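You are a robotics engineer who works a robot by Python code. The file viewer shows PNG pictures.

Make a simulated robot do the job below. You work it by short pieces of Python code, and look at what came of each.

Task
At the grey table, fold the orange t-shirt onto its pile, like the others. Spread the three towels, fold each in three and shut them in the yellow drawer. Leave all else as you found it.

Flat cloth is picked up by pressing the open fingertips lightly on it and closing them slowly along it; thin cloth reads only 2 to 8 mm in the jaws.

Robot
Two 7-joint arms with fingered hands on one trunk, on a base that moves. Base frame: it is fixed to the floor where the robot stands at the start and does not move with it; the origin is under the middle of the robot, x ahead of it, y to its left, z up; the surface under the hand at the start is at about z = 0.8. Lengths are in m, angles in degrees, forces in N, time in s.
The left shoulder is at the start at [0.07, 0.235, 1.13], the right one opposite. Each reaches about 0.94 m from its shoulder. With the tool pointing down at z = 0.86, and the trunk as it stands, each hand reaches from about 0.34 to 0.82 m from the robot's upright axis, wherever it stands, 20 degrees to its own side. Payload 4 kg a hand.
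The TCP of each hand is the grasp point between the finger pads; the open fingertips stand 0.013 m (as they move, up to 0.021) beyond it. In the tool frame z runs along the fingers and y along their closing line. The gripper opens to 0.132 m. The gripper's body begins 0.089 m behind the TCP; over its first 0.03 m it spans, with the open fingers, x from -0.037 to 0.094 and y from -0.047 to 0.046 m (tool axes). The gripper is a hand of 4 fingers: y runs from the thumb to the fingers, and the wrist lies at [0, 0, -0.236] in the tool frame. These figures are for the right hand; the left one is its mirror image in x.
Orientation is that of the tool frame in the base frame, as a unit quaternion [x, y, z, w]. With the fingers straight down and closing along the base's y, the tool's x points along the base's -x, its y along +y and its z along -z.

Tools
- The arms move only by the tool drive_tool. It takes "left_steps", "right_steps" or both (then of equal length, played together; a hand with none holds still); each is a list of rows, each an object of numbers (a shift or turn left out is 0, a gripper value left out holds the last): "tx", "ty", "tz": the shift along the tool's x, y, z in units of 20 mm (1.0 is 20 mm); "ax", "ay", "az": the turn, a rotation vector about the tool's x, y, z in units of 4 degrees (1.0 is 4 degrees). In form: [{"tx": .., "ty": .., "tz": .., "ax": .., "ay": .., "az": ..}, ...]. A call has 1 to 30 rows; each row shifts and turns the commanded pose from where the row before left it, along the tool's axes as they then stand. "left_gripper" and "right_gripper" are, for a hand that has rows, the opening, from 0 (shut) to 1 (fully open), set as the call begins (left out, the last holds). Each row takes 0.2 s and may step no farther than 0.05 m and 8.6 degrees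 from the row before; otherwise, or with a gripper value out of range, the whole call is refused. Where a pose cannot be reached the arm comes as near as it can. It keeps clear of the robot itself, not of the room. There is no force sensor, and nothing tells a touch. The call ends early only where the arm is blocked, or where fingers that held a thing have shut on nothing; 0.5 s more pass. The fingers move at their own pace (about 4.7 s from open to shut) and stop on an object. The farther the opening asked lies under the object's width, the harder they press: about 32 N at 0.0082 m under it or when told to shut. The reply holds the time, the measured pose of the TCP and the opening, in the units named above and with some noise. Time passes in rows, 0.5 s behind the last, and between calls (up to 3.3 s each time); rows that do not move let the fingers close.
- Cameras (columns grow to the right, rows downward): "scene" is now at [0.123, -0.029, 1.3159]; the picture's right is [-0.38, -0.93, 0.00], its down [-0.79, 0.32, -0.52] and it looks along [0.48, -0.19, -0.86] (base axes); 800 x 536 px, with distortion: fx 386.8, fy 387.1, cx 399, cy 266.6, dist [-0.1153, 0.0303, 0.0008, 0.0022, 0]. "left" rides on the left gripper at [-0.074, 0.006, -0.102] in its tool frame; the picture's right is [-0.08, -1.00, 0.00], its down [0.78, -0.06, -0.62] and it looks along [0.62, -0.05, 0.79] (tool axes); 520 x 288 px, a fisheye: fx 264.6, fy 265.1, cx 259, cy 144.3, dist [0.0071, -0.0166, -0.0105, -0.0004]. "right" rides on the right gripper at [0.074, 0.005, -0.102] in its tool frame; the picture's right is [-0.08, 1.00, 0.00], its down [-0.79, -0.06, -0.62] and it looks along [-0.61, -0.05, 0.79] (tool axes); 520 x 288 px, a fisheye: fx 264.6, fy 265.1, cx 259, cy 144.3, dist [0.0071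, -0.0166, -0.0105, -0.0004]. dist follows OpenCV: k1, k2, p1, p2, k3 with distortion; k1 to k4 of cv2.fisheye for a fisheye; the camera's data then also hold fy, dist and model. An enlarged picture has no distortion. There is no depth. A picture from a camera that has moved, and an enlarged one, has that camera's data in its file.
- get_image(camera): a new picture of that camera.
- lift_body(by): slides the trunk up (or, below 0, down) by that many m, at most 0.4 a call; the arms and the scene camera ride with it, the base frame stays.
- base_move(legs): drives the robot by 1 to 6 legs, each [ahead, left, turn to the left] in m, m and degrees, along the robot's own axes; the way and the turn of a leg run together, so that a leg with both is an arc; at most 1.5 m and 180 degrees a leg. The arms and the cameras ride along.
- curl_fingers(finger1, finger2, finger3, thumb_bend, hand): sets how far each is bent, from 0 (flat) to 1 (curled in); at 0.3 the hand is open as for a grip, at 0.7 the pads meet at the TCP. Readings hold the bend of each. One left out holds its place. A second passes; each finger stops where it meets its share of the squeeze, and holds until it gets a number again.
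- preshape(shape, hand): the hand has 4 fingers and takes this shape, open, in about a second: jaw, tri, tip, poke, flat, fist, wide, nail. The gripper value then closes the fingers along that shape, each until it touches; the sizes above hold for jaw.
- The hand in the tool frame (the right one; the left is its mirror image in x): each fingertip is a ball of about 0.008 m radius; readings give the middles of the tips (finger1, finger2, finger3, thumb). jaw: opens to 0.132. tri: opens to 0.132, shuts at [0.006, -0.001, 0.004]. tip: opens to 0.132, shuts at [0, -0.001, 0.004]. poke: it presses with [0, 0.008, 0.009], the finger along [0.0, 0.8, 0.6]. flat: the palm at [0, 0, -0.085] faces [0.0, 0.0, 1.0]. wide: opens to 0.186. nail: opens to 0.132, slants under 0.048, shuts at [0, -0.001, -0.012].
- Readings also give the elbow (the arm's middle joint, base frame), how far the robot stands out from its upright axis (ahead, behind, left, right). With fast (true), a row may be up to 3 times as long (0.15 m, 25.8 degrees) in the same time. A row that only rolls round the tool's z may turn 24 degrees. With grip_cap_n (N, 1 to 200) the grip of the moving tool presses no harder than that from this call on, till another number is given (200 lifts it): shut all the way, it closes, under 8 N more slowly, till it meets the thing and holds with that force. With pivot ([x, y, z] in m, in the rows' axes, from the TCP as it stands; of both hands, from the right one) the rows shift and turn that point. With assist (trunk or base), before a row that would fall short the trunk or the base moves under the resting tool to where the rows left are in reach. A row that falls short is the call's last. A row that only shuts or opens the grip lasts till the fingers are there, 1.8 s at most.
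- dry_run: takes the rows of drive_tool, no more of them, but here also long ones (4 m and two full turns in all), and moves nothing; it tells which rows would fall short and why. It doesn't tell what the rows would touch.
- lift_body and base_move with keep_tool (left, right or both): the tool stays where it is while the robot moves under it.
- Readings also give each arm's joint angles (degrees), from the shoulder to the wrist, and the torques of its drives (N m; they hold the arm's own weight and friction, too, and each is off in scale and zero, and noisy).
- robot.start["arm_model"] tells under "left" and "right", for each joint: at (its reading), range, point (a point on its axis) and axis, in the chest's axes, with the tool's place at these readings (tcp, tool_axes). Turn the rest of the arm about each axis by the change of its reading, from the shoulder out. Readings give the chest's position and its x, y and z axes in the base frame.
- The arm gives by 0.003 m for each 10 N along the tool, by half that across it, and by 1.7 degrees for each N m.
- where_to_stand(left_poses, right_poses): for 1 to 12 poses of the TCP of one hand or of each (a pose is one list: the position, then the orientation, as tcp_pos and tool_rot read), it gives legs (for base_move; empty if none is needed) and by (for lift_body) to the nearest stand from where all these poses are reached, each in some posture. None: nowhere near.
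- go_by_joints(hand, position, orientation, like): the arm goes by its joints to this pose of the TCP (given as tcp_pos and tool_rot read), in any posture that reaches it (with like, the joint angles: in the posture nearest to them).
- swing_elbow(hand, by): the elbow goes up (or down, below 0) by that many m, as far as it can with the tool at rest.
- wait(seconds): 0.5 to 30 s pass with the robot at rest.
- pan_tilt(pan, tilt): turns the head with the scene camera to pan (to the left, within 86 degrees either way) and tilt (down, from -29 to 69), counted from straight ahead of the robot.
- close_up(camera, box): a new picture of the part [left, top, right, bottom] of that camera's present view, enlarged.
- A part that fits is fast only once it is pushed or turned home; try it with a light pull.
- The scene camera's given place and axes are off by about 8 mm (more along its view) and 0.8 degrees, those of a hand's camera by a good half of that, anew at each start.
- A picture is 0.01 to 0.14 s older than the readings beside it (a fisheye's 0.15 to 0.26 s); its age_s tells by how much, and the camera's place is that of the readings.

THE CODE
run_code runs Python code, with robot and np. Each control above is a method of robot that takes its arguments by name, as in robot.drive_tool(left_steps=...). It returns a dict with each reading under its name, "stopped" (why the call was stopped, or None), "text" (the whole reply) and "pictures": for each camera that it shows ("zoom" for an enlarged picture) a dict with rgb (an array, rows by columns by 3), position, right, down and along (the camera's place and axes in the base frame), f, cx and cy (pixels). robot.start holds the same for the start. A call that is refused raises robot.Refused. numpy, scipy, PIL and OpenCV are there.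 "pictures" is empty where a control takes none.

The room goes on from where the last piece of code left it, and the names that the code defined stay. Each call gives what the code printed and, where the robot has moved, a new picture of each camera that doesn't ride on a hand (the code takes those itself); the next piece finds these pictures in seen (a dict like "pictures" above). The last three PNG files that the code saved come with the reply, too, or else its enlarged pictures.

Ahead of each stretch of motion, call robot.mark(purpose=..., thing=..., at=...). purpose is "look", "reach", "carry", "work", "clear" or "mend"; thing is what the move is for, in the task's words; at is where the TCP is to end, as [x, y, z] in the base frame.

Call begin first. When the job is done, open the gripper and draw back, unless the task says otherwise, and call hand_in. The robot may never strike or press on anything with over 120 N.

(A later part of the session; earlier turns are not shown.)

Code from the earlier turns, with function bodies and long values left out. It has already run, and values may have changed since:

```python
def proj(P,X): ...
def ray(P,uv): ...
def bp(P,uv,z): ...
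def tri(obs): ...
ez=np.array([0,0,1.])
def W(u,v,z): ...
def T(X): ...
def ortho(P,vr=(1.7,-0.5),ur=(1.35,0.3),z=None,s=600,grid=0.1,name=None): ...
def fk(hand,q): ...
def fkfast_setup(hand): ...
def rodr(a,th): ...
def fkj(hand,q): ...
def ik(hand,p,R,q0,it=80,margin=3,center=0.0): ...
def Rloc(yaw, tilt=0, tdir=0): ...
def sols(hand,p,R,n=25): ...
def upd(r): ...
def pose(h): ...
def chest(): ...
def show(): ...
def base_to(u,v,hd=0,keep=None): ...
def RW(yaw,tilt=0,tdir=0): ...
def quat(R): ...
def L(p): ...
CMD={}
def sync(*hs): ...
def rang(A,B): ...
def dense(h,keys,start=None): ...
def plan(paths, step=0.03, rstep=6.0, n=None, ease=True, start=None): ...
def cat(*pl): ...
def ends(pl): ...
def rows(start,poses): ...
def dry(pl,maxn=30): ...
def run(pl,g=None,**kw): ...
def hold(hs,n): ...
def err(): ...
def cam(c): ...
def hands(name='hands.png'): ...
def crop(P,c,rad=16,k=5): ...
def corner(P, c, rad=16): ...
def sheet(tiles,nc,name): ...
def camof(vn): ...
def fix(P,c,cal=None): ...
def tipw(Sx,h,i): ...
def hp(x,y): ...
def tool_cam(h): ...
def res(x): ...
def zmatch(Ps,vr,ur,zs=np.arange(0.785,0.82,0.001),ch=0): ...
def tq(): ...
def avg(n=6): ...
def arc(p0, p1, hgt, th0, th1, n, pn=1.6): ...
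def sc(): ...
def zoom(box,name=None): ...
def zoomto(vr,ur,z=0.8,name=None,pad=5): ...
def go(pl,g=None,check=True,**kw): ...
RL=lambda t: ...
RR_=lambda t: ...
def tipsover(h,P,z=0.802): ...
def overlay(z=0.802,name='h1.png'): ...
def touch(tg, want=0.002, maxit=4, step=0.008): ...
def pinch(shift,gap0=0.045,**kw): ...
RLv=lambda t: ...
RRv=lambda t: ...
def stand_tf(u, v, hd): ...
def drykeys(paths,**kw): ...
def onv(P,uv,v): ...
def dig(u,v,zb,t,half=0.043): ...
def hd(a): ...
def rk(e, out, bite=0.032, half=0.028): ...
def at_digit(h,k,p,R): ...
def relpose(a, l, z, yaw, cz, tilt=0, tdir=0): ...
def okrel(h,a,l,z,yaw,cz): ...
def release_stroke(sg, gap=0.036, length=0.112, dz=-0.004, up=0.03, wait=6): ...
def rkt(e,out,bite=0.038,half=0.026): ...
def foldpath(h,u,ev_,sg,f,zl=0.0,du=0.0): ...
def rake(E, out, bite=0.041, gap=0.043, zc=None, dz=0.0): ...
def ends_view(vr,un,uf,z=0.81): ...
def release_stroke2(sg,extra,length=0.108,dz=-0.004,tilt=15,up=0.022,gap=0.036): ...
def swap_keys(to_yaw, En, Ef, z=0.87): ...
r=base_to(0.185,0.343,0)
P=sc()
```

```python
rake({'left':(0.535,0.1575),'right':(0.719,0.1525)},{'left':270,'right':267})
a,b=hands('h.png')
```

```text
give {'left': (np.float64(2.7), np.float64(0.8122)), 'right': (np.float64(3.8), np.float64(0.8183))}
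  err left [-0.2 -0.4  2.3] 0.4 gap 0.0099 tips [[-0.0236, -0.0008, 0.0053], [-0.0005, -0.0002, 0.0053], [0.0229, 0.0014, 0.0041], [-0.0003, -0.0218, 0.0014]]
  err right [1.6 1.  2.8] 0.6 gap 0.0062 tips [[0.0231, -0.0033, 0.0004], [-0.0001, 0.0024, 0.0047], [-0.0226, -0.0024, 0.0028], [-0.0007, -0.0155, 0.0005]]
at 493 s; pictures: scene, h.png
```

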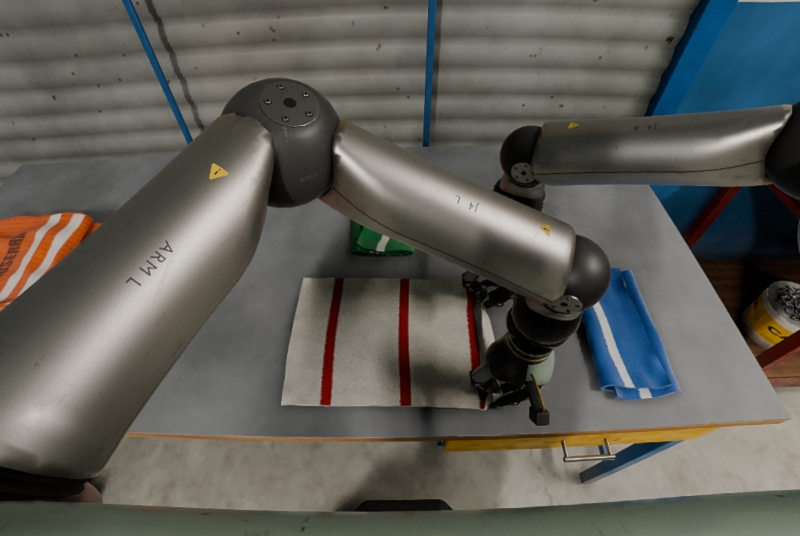

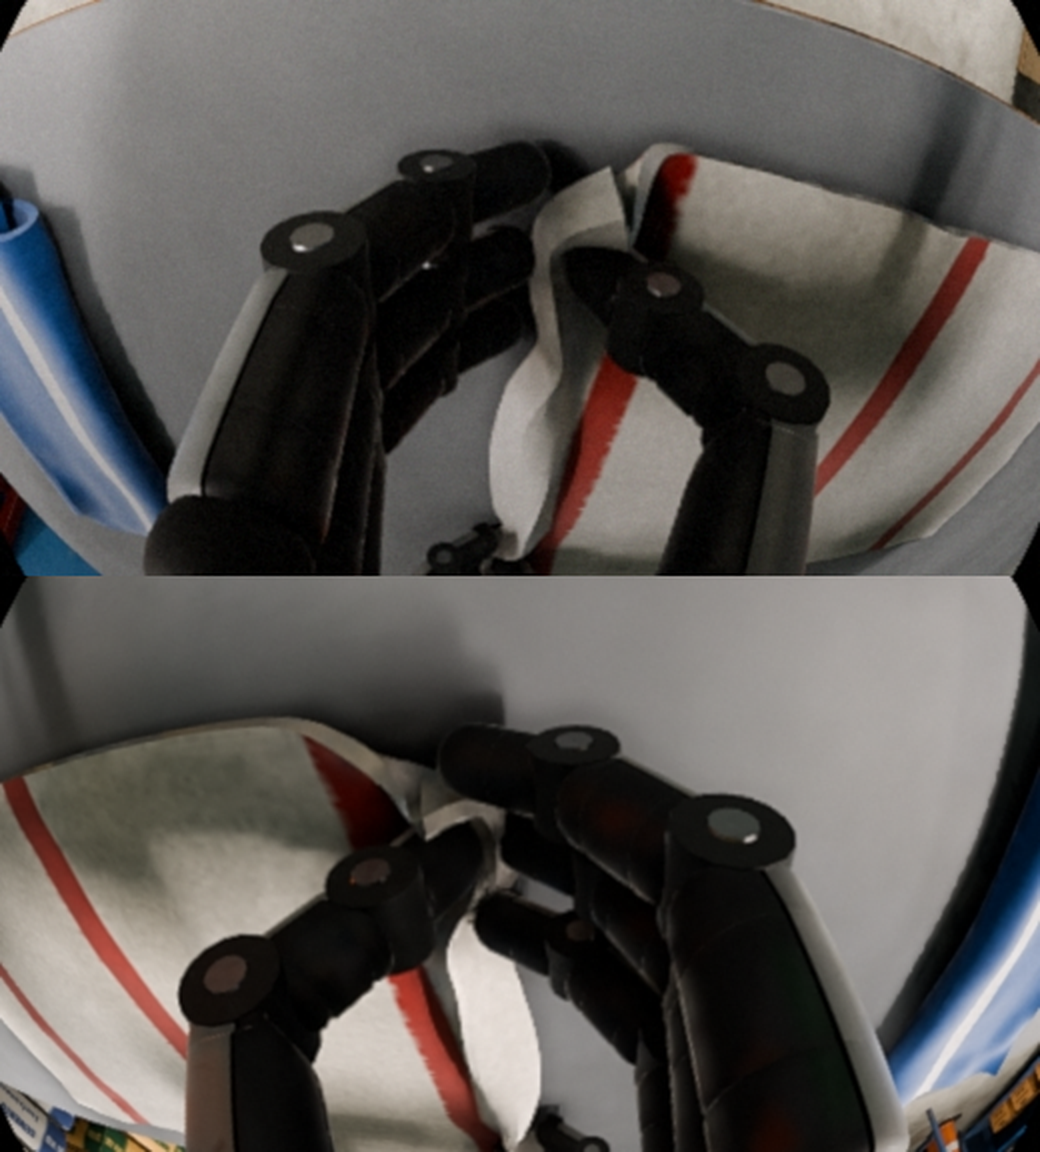

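```python
KL=foldpath('left',0.535,0.1575,1,0.120,0.0,0.013); KR=foldpath('right',0.719,0.1525,1,0.124,0.0,0.016)
robot.mark(purpose='work',thing='white towel',at=list(KL[-1]))
go(plan({'left':KL,'right':KR},step=0.017))
err()
Ps=ends_view((0.44,0.22),0.512,0.766)
```

```text
err left [ 0.3  0.2 -0.4] 0.0 gap 0.0053 tips [[-0.0238, -0.0092, 0.0006], [-0.0004, 0.0013, 0.0049], [0.0229, -0.0054, 0.002], [0.0001, -0.0185, 0.0025]]
  err right [ 0.1  0.5 -0.4] 0.4 gap 0.0006 tips [[0.0229, -0.0098, -0.0003], [-0.0004, 0.0047, 0.006], [-0.0228, -0.0066, 0.0015], [-0.0001, -0.013, 0.0015]]
at 496 s; pictures: scene, h.png, o1.png
```

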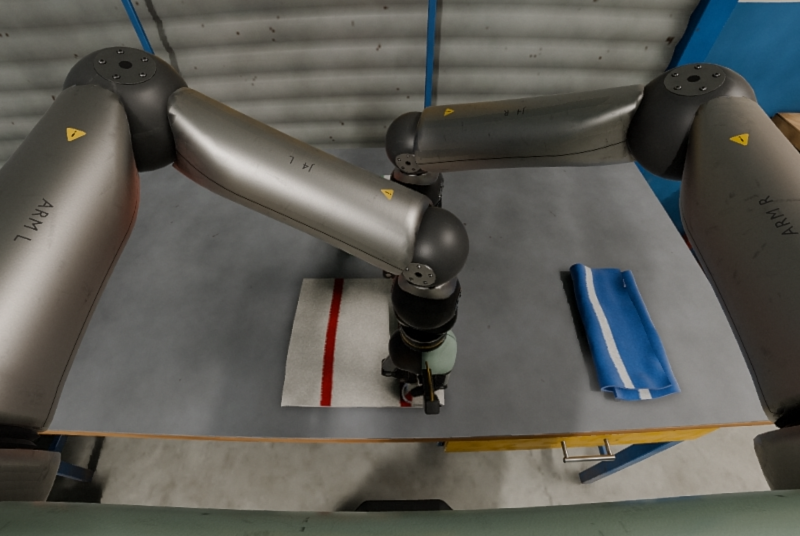

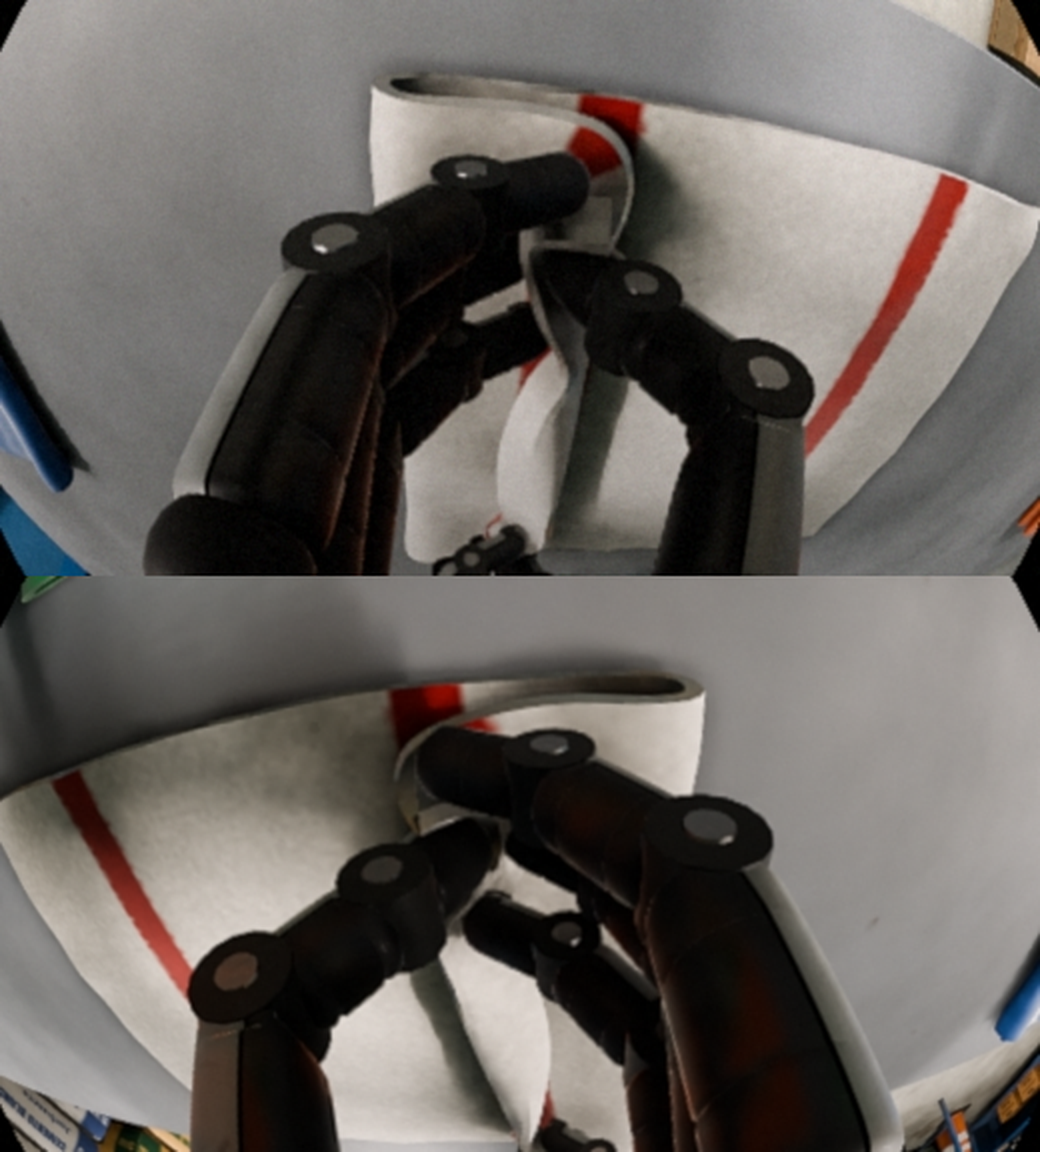

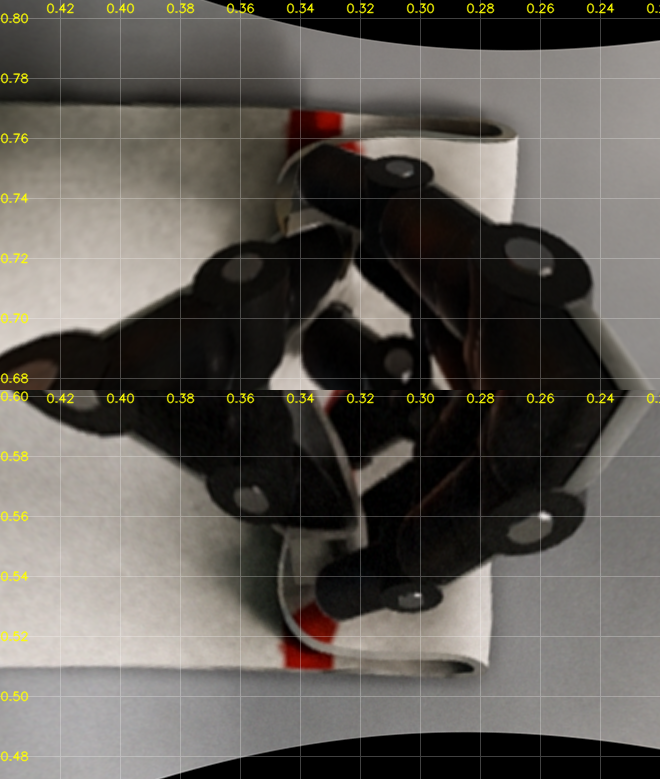

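```python
robot.mark(purpose='work',thing='white towel',at=list(W(0.548,0.435,0.86)))
release_stroke2(+1,{'left':0.010,'right':0.026},length=0.112,tilt=12)
show()
Ps=ends_view((0.56,0.26),0.512,0.766,0.806)
Z=zoomto((0.24,0.58),(0.48,0.80),0.805,'z.png',3)
```

```text
t 501.3 base uv [0.1854 0.3437] hd 0.3 chest z 1.2177 out [0.65, 0.29, 0.35, 0.3]
  left [0.5483 0.4377 0.8528] y [-0.   -0.98 -0.21] z [ 0.    0.21 -0.98] gap 0.0366 q [106.8, 10.1, -118.8, 123.7, -71.1, 4.0, 108.9] elb [0.59 0.61 1.3 ]
  right [0.735  0.4553 0.8564] y [-0.   -0.98 -0.21] z [ 0.    0.21 -0.98] gap 0.0369 q [94.7, -1.4, -108.1, 72.3, -62.2, 12.6, -103.1] elb [0.6  0.15 1.24]
at 501 s; pictures: scene, h.png, o1.png, z.png
```

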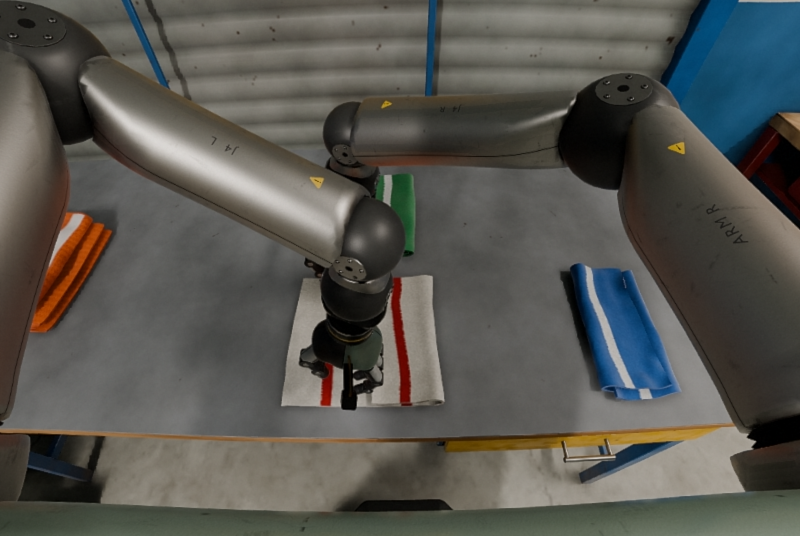

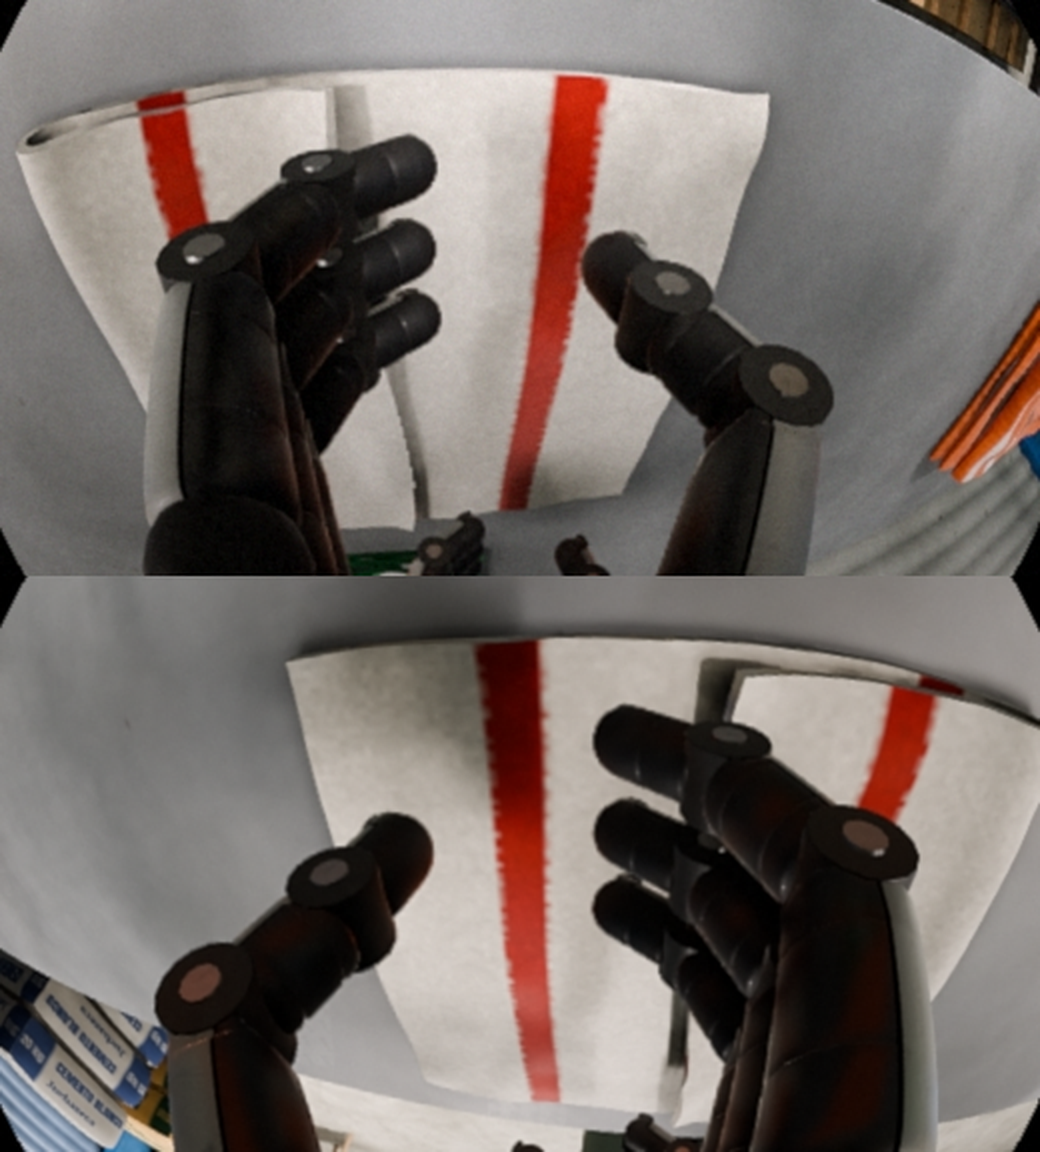

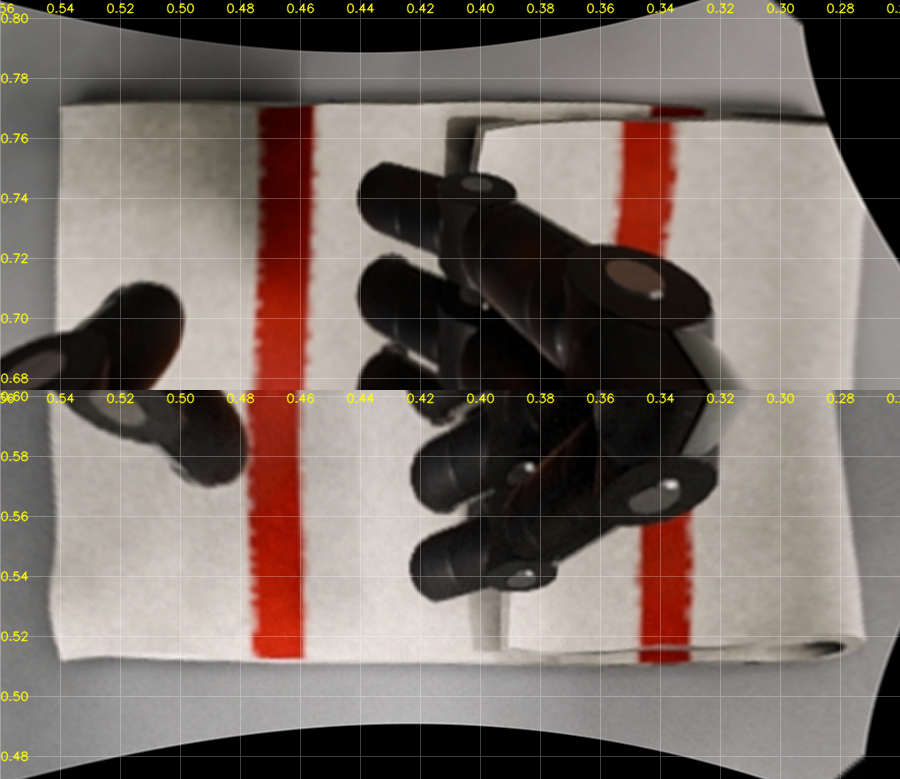

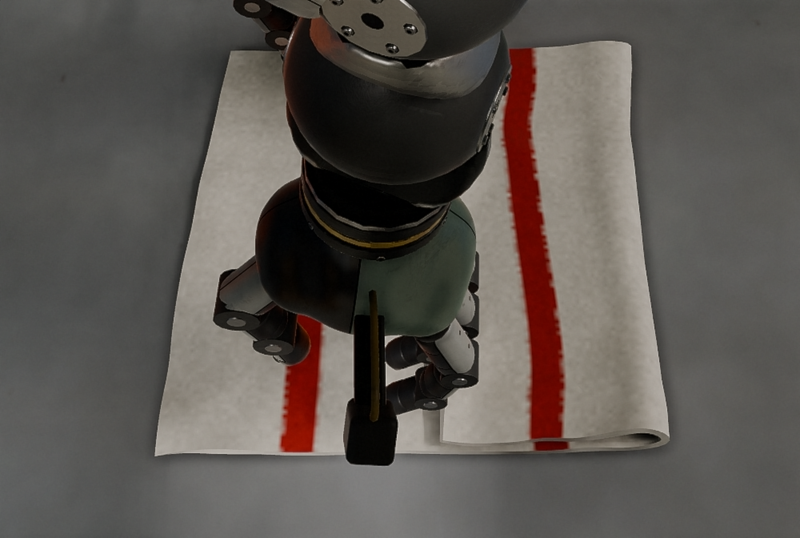

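```python
K=swap_keys(90,(0.548,0.530),(0.738,0.531))
K2={h:K[h]+[(W(u,0.531,0.81),RW(90))] for h,u in [('right',0.548),('left',0.738)]}
t=drykeys(K2,step=0.035,rstep=8.2); print(t)
if 'every row' in t:
    robot.mark(purpose='reach',thing='white towel',at=list(W(0.738,0.531,0.812)))
    go(plan(K,step=0.035,rstep=8.2),g={'left':0.043,'right':0.043}); show()
    Ps=ends_view((0.58,0.36),0.513,0.772,0.804)
```

```text
every row is in reach
t 507.3 base uv [0.1854 0.3437] hd 0.3 chest z 1.2184 out [0.66, 0.29, 0.46, 0.31]
  left [0.7382 0.5304 0.8691] y [ 0.  1. -0.] z [-0. -0. -1.] gap 0.0434 q [109.0, 28.0, -126.0, 95.6, -61.8, 14.1, -114.5] elb [0.56 0.72 1.31]
  right [0.5492 0.5289 0.8692] y [-0.  1. -0.] z [ 0. -0. -1.] gap 0.0428 q [100.8, -20.3, -106.2, 86.7, -70.8, 11.0, 107.4] elb [0.56 0.26 1.27]
at 507 s; pictures: scene, h.png, o1.png
```

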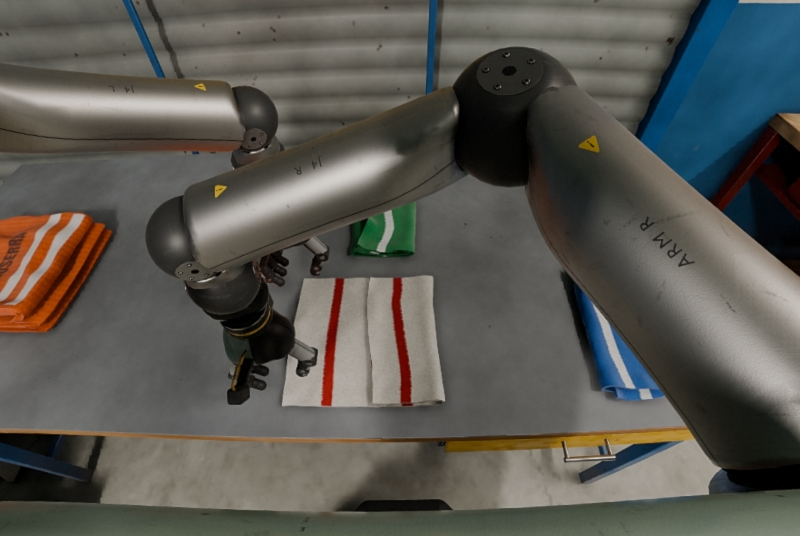

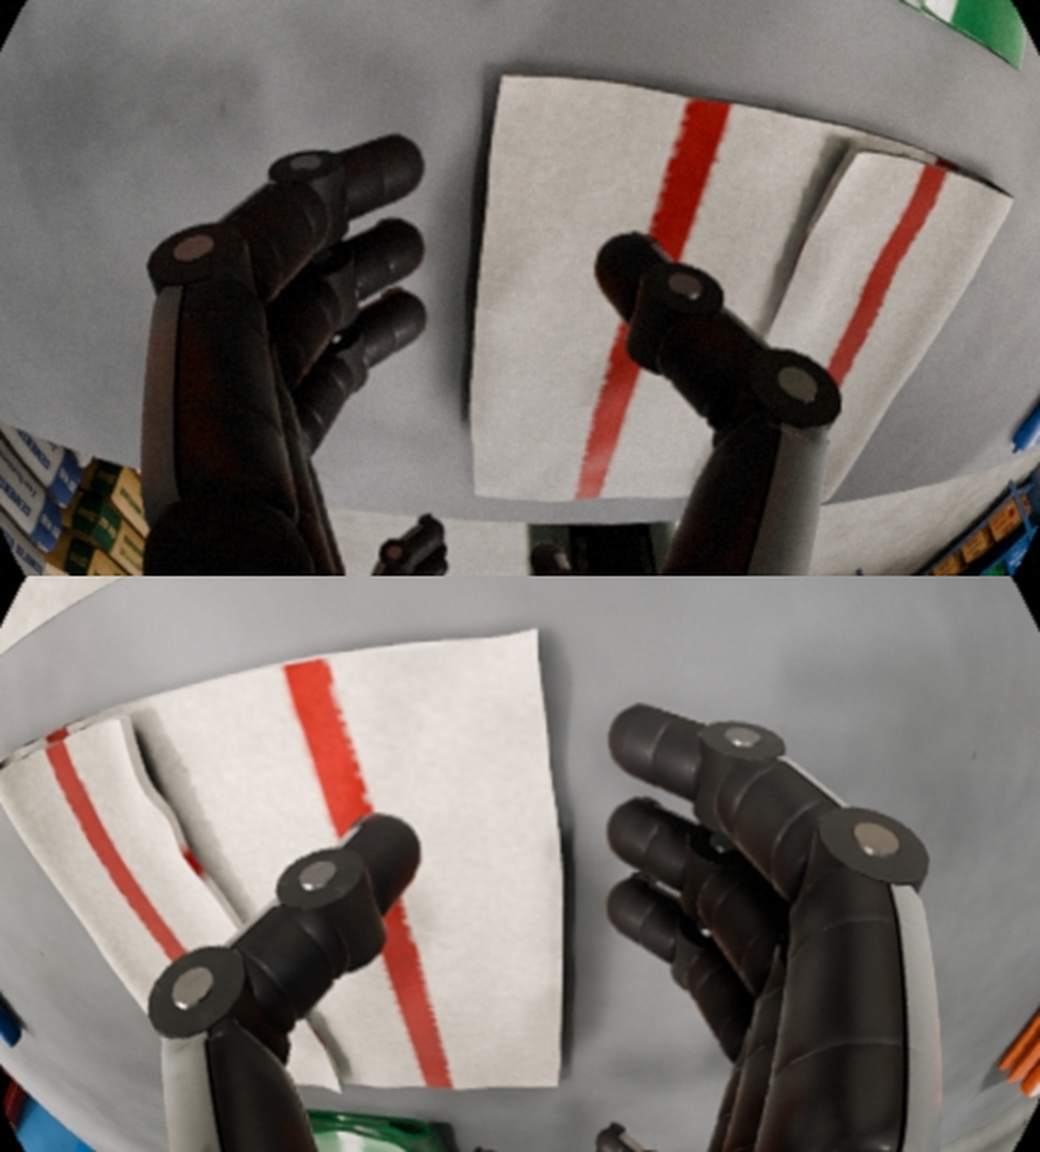

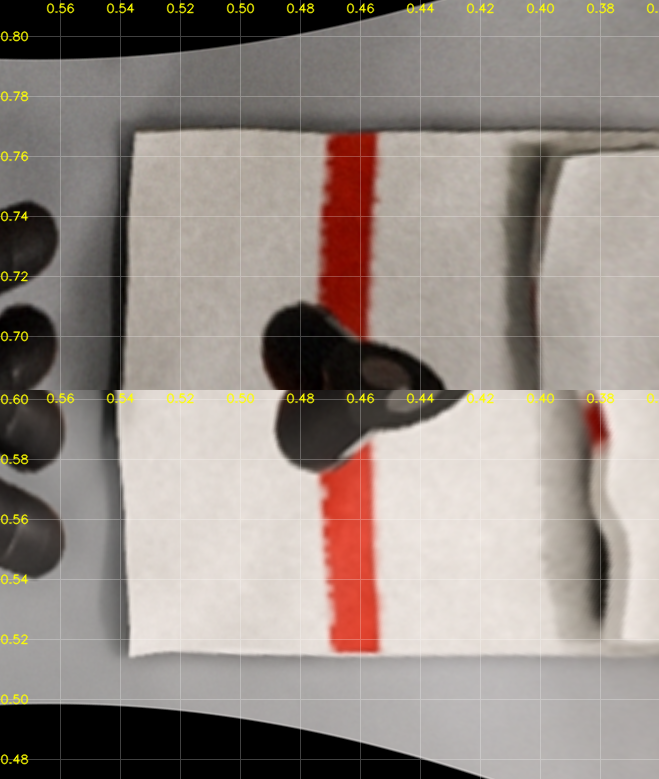

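```python
rake({'left':(0.736,0.5375),'right':(0.548,0.538)},{'left':89,'right':91})
a,b=hands('h.png')
```

```text
give {'left': (np.float64(2.3), np.float64(0.8118)), 'right': (np.float64(2.3), np.float64(0.8168))}
  err left [ 0.2 -1.7  2.3] 0.6 gap 0.0037 tips [[-0.0226, -0.0039, 0.0016], [0.0003, 0.0043, 0.0059], [0.0229, -0.0017, 0.0022], [-0.0008, -0.0148, 0.0016]]
  err right [0.7 0.8 2.8] 0.2 gap 0.0093 tips [[0.0227, 0.0007, 0.0051], [0.0004, 0.0035, 0.0061], [-0.0236, 0.0034, 0.0055], [0.0005, -0.0209, 0.0013]]
at 512 s; pictures: scene, h.png
```

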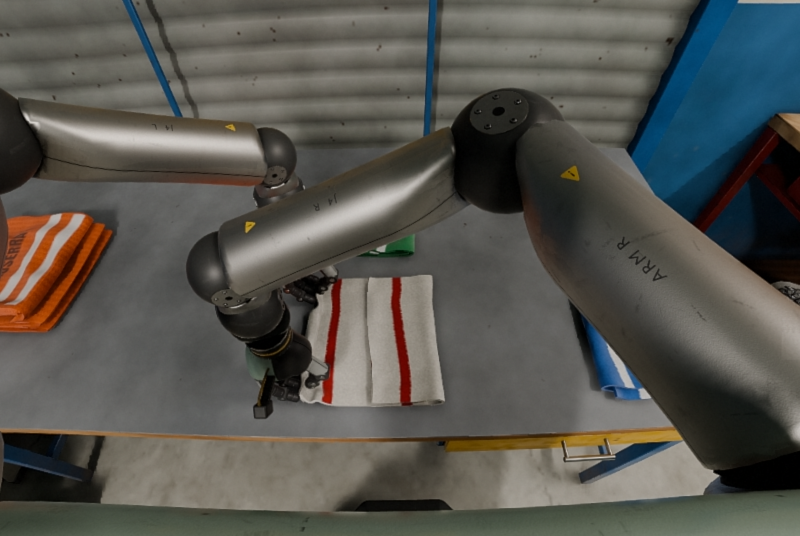

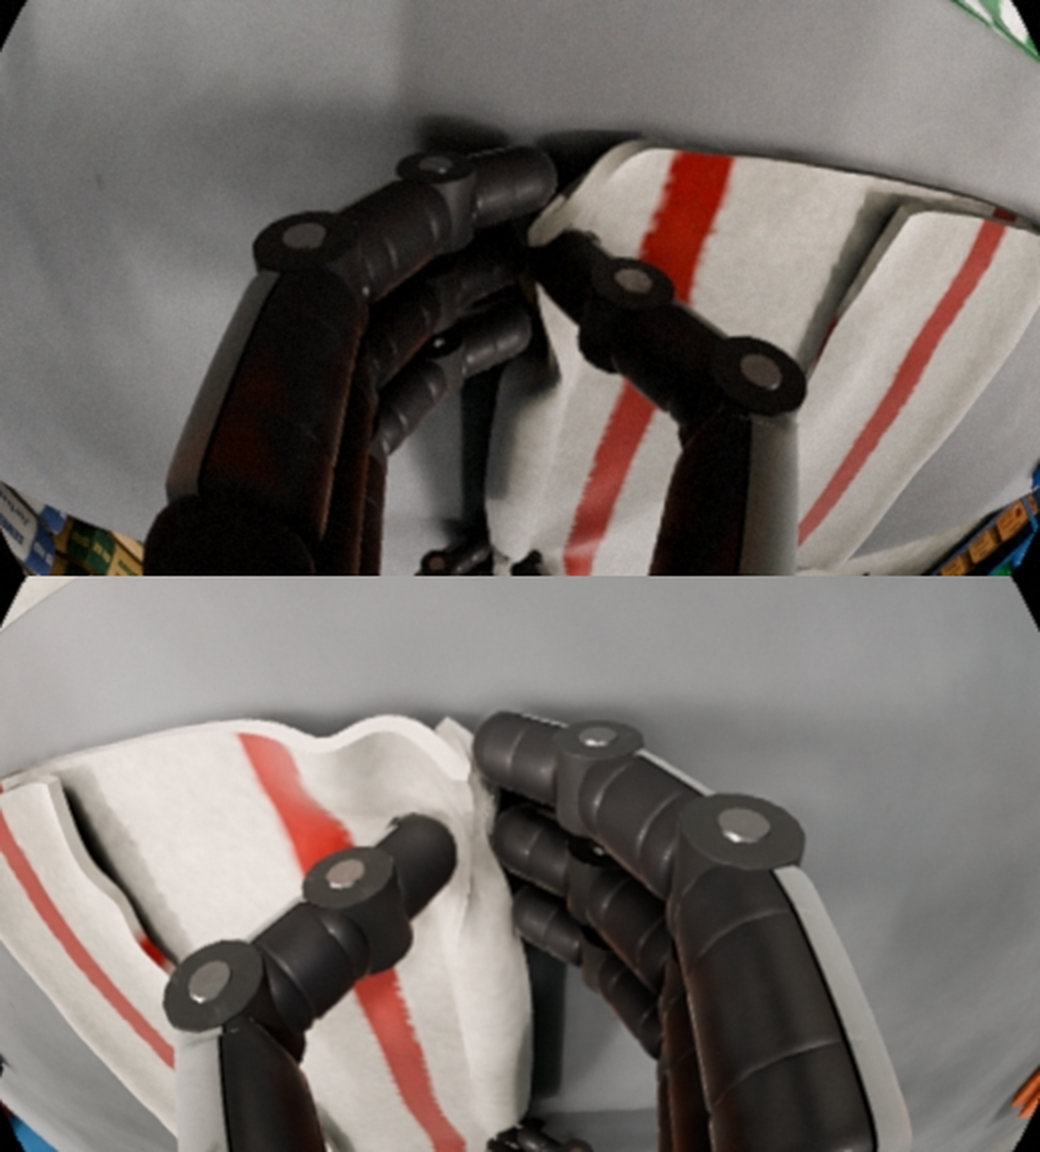

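```python
KL=foldpath('left',0.736,0.5375,-1,0.125,0.004,0.003); KR=foldpath('right',0.548,0.538,-1,0.125,0.004,0.0)
robot.mark(purpose='work',thing='white towel',at=list(KL[-1]))
go(plan({'left':KL,'right':KR},step=0.017))
err()
Ps=ends_view((0.47,0.25),0.513,0.772)
```

```text
STOPPED: stopped in row 7 (left hand): the held thing left the tool; the commanded pose is now the measured one
time: 513.5
left_tcp_pos: [0.8436, 0.1909, 0.8756]
left_tool_rot: [0.172, 0.985, 0.0, 0.002]
left_finger_gap: 0.0
left_shape: jaw
left_bend: [0.78, 0.71, 0.78, 0.71]
left_fingertips: [[-0.0239, -0.0101, -0.0001], [0.0012, 0.0047, 0.0073], [0.0219, -0.0099, -0.0002], [0.0, -0.0045, -0.001]]
left_joint angles: [107.0, 19.2, -121.1, 92.8, -63.8, 14.4, -108.5]
left_joint torques: [30.64, 1.01, 8.72, -2.8, 0.17, 0.17, 0.02]
left_elbow: [0.762, 0.446, 1.301]
right_tcp_pos: [0.6654, 0.2522, 0.8794]
right_tool_rot: [0.153, 0.988, 0.001, 0.002]
right_finger_gap: 0.004
right_shape: jaw
right_bend: [0.78
  err left [0. 0. 0.] 0.0 gap 0.0 tips [[-0.0239, -0.0101, -0.0001], [0.0012, 0.0047, 0.0073], [0.0219, -0.0099, -0.0002], [0.0, -0.0045, -0.001]]
  err right [0. 0. 0.] 0.0 gap 0.004 tips [[0.0226, -0.0095, -0.0002], [0.0001, 0.0027, 0.0068], [-0.0231, -0.0034, 0.0023], [-0.0001, -0.016, 0.0005]]
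at 514 s; pictures: scene, h.png, o1.png
```

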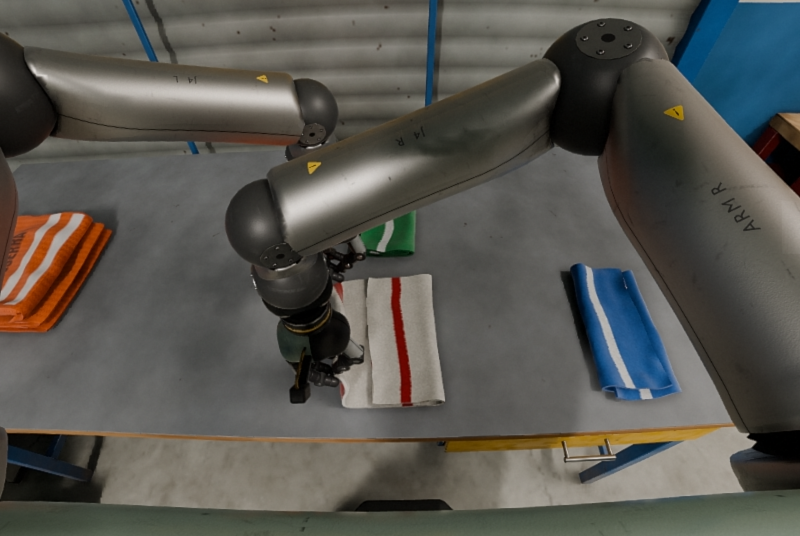

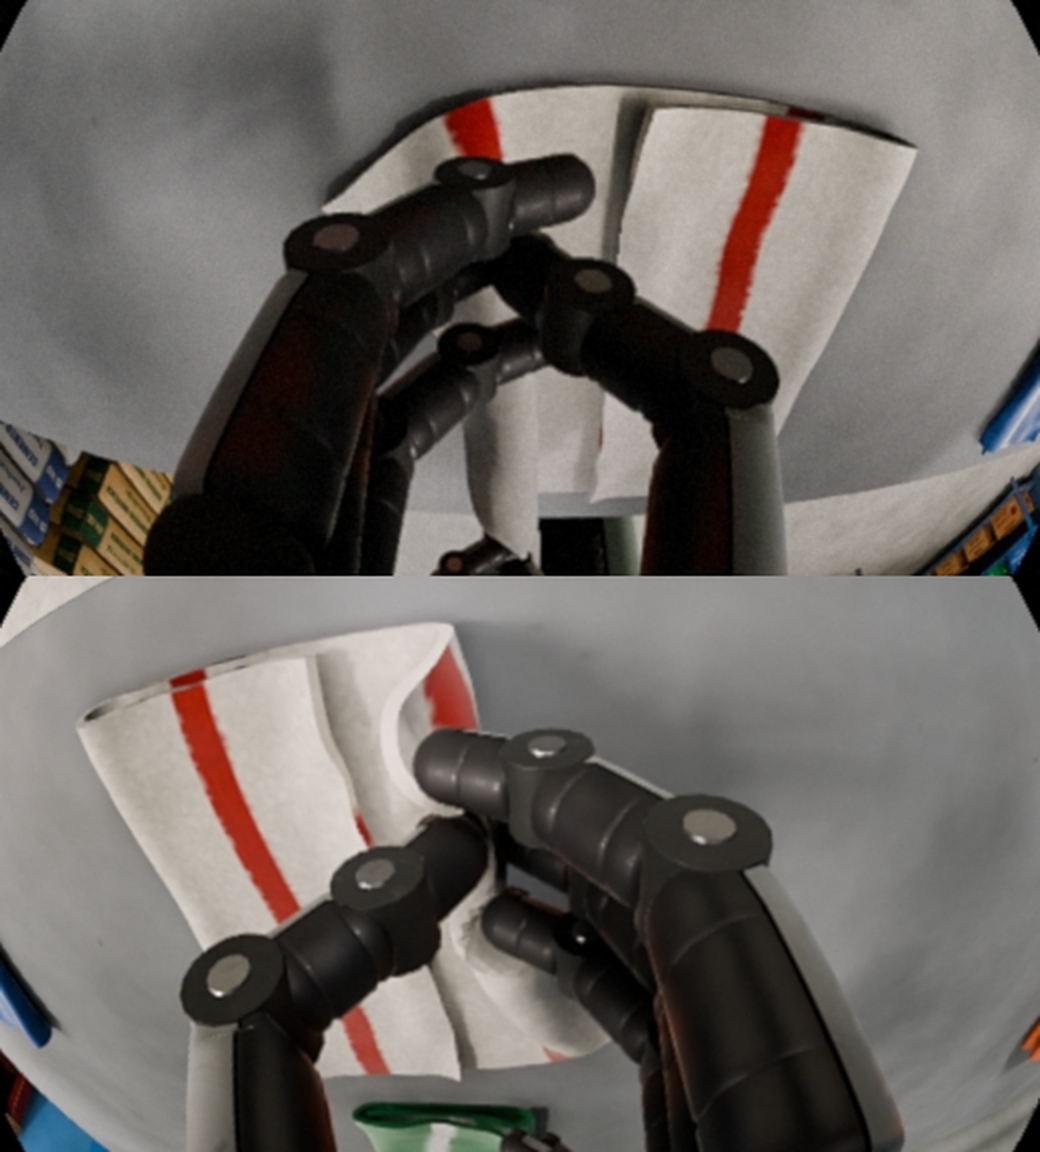

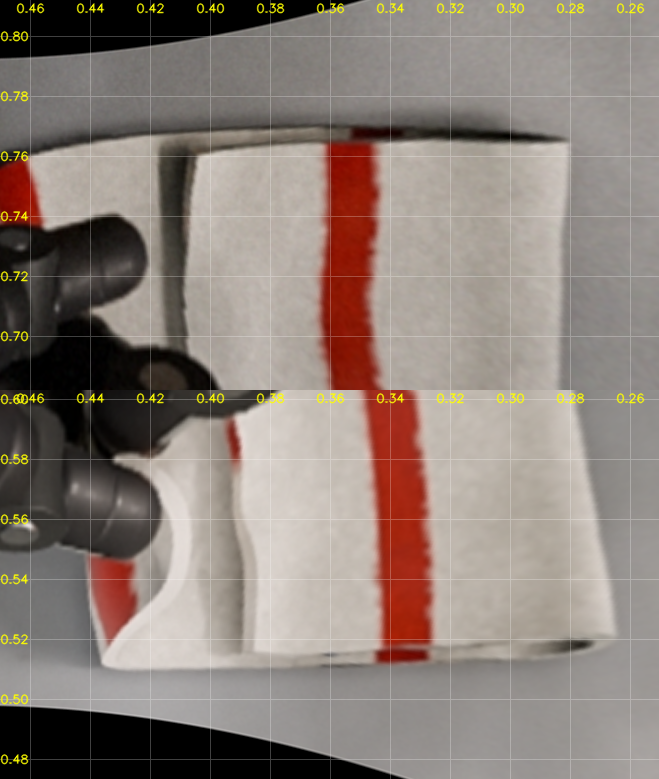

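```python
robot.mark(purpose='mend',thing='white towel',at=list(W(0.735,0.525,0.812)))
go(plan({'right':[W(0.55,0.49,0.85),W(0.553,0.515,0.827)],'left':[(W(0.737,0.49,0.872),RW(90)),(W(0.735,0.52,0.86),RW(90))]},n=8,ease=False),g={'left':0.047},check=False)
a,b=overlay(0.803,'h.png')
ortho(a,(0.6,0.38),(0.82,0.62),0.804,s=3000,grid=0.02,name='o1.png')
```

```text
at 516 s; pictures: scene, h.png, o1.png
```

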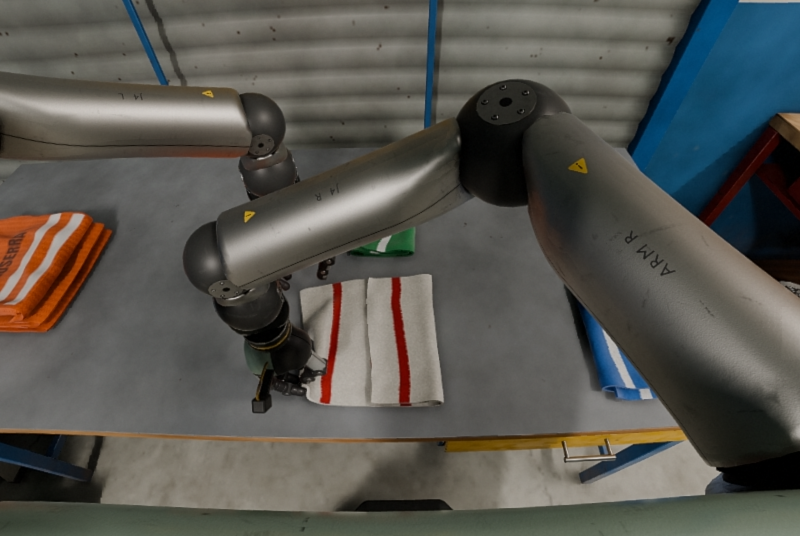

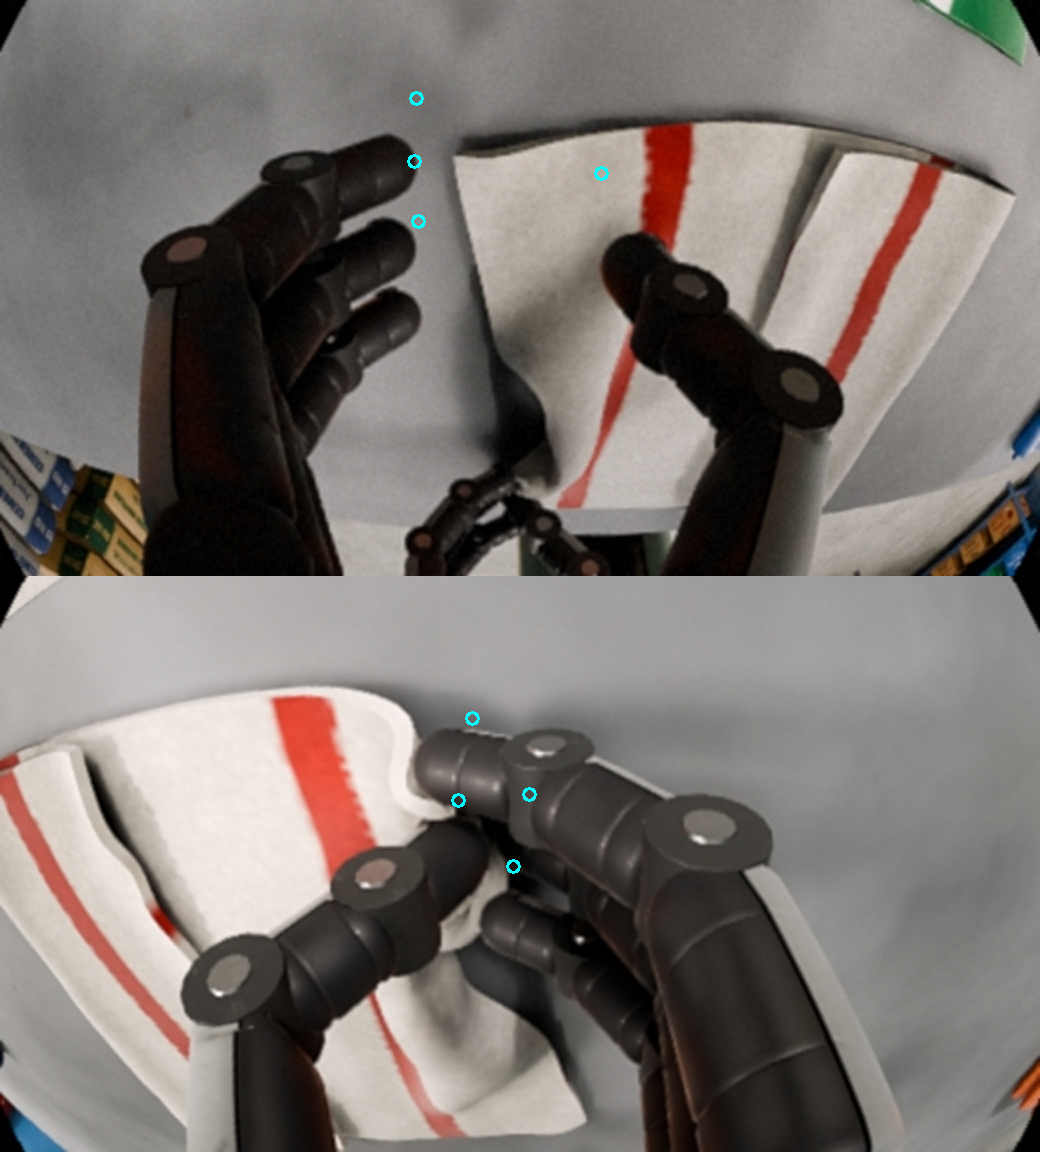

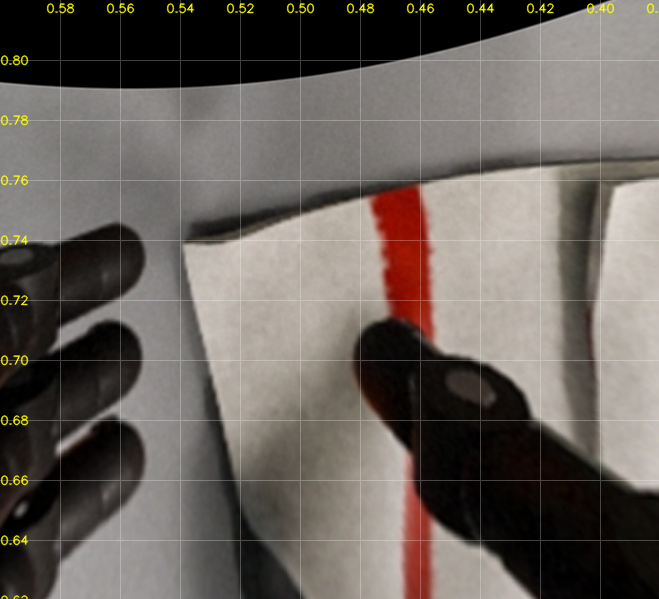

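```python
rake({'left':(0.713,0.5325)},{'left':100},bite=0.047,gap=0.047)
a,b=hands('h.png')
```

```text
give {'left': (np.float64(2.4), np.float64(0.8119))}
  err left [0.4 1.6 3.8] 0.5 gap 0.004 tips [[-0.0227, 0.0045, 0.0064], [-0.0002, 0.0055, 0.007], [0.0232, 0.0022, 0.0064], [0.0, -0.0204, 0.0041]]
  err right [-0.6  1.3  0.2] 0.2 gap 0.0037 tips [[0.0226, -0.0095, -0.0002], [0.0001, 0.0027, 0.0068], [-0.0231, -0.0034, 0.0023], [-0.0001, -0.016, 0.0005]]
at 521 s; pictures: scene, h.png
```

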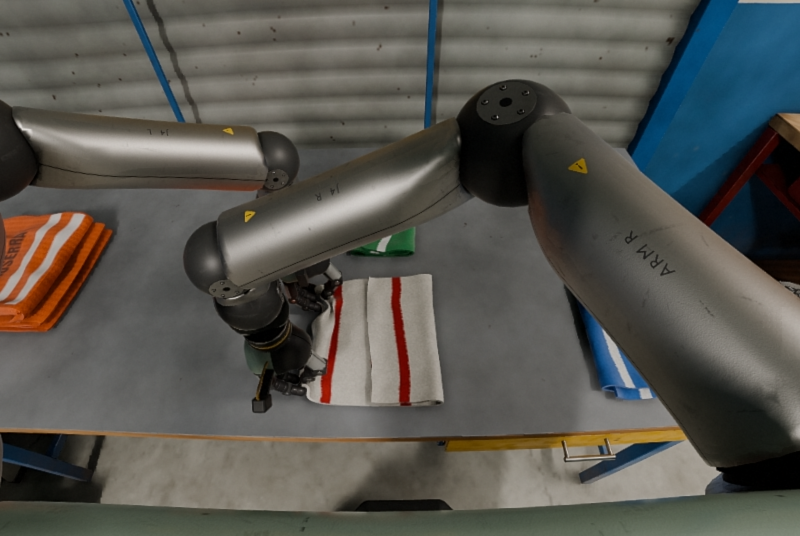

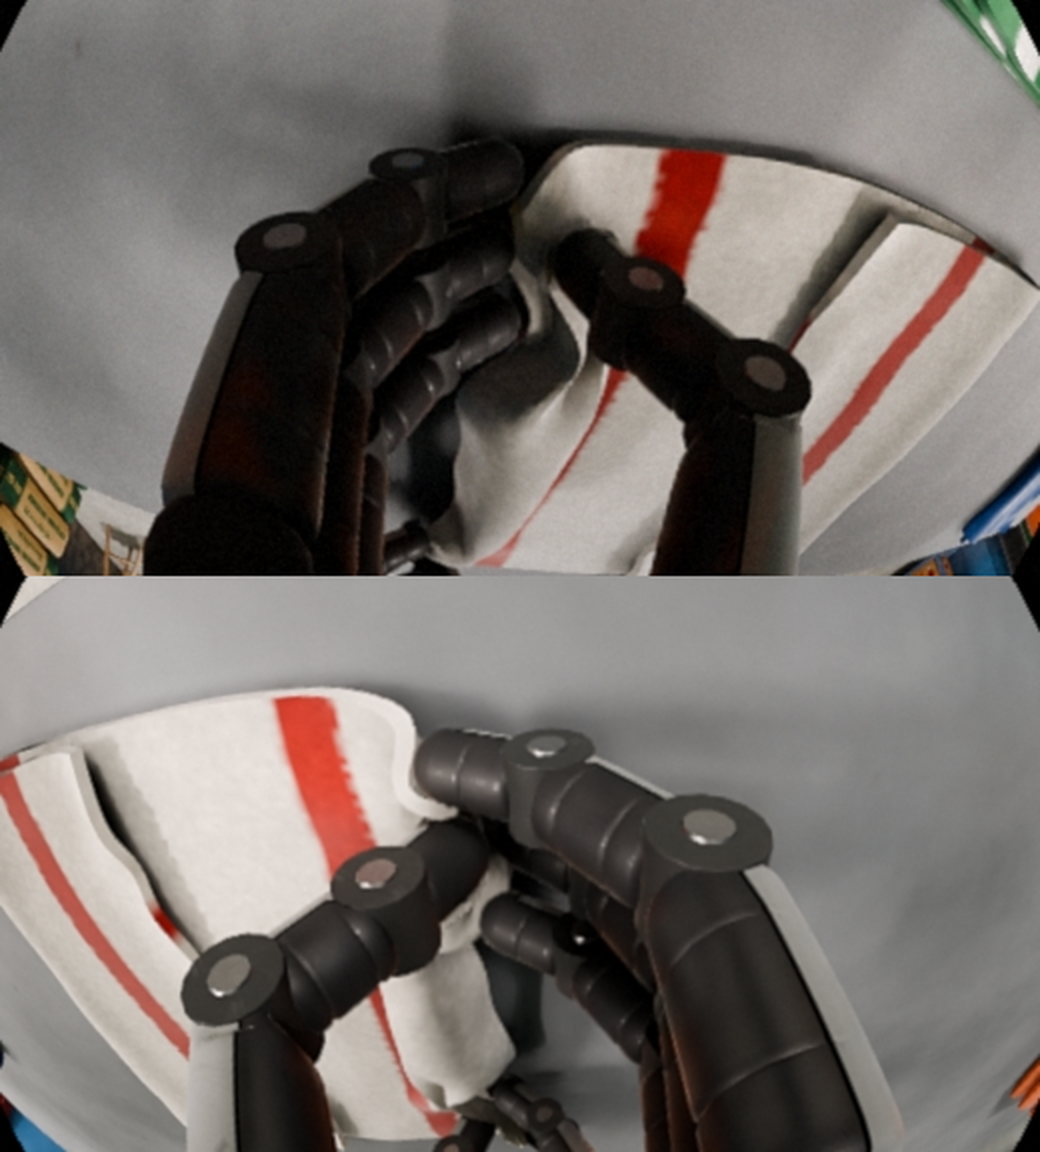

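```python
KL=foldpath('left',0.716,0.536,-1,0.124,0.004,0.026); KR=foldpath('right',0.552,0.538,-1,0.125,0.004,-0.003)
KL[0]=W(0.72,0.497,0.836); KR[0]=W(0.552,0.497,0.843)
robot.mark(purpose='work',thing='white towel',at=list(KL[-1]))
p1=plan({'left':[CMD['left'][0]+ez*0.005],'right':[CMD['right'][0]+ez*0.001]},n=3,ease=False)
p2=plan({'left':KL[:1],'right':KR[:1]},step=0.01,ease=False,start=ends(p1))
go(cat(p1,p2),check=False)
err()
a,b=hands('h.png')
```

```text
err left [-0.2  0.1 -0.2] 0.3 gap 0.0015 tips [[-0.0224, 0.0004, 0.0039], [0.0006, 0.0068, 0.0086], [0.0226, -0.008, 0.0012], [-0.0006, -0.0134, 0.0016]]
  err right [0.3 1.  0.1] 0.2 gap 0.0037 tips [[0.0226, -0.0095, -0.0002], [0.0001, 0.0027, 0.0068], [-0.0231, -0.0034, 0.0023], [-0.0001, -0.016, 0.0005]]
at 523 s; pictures: scene, h.png
```

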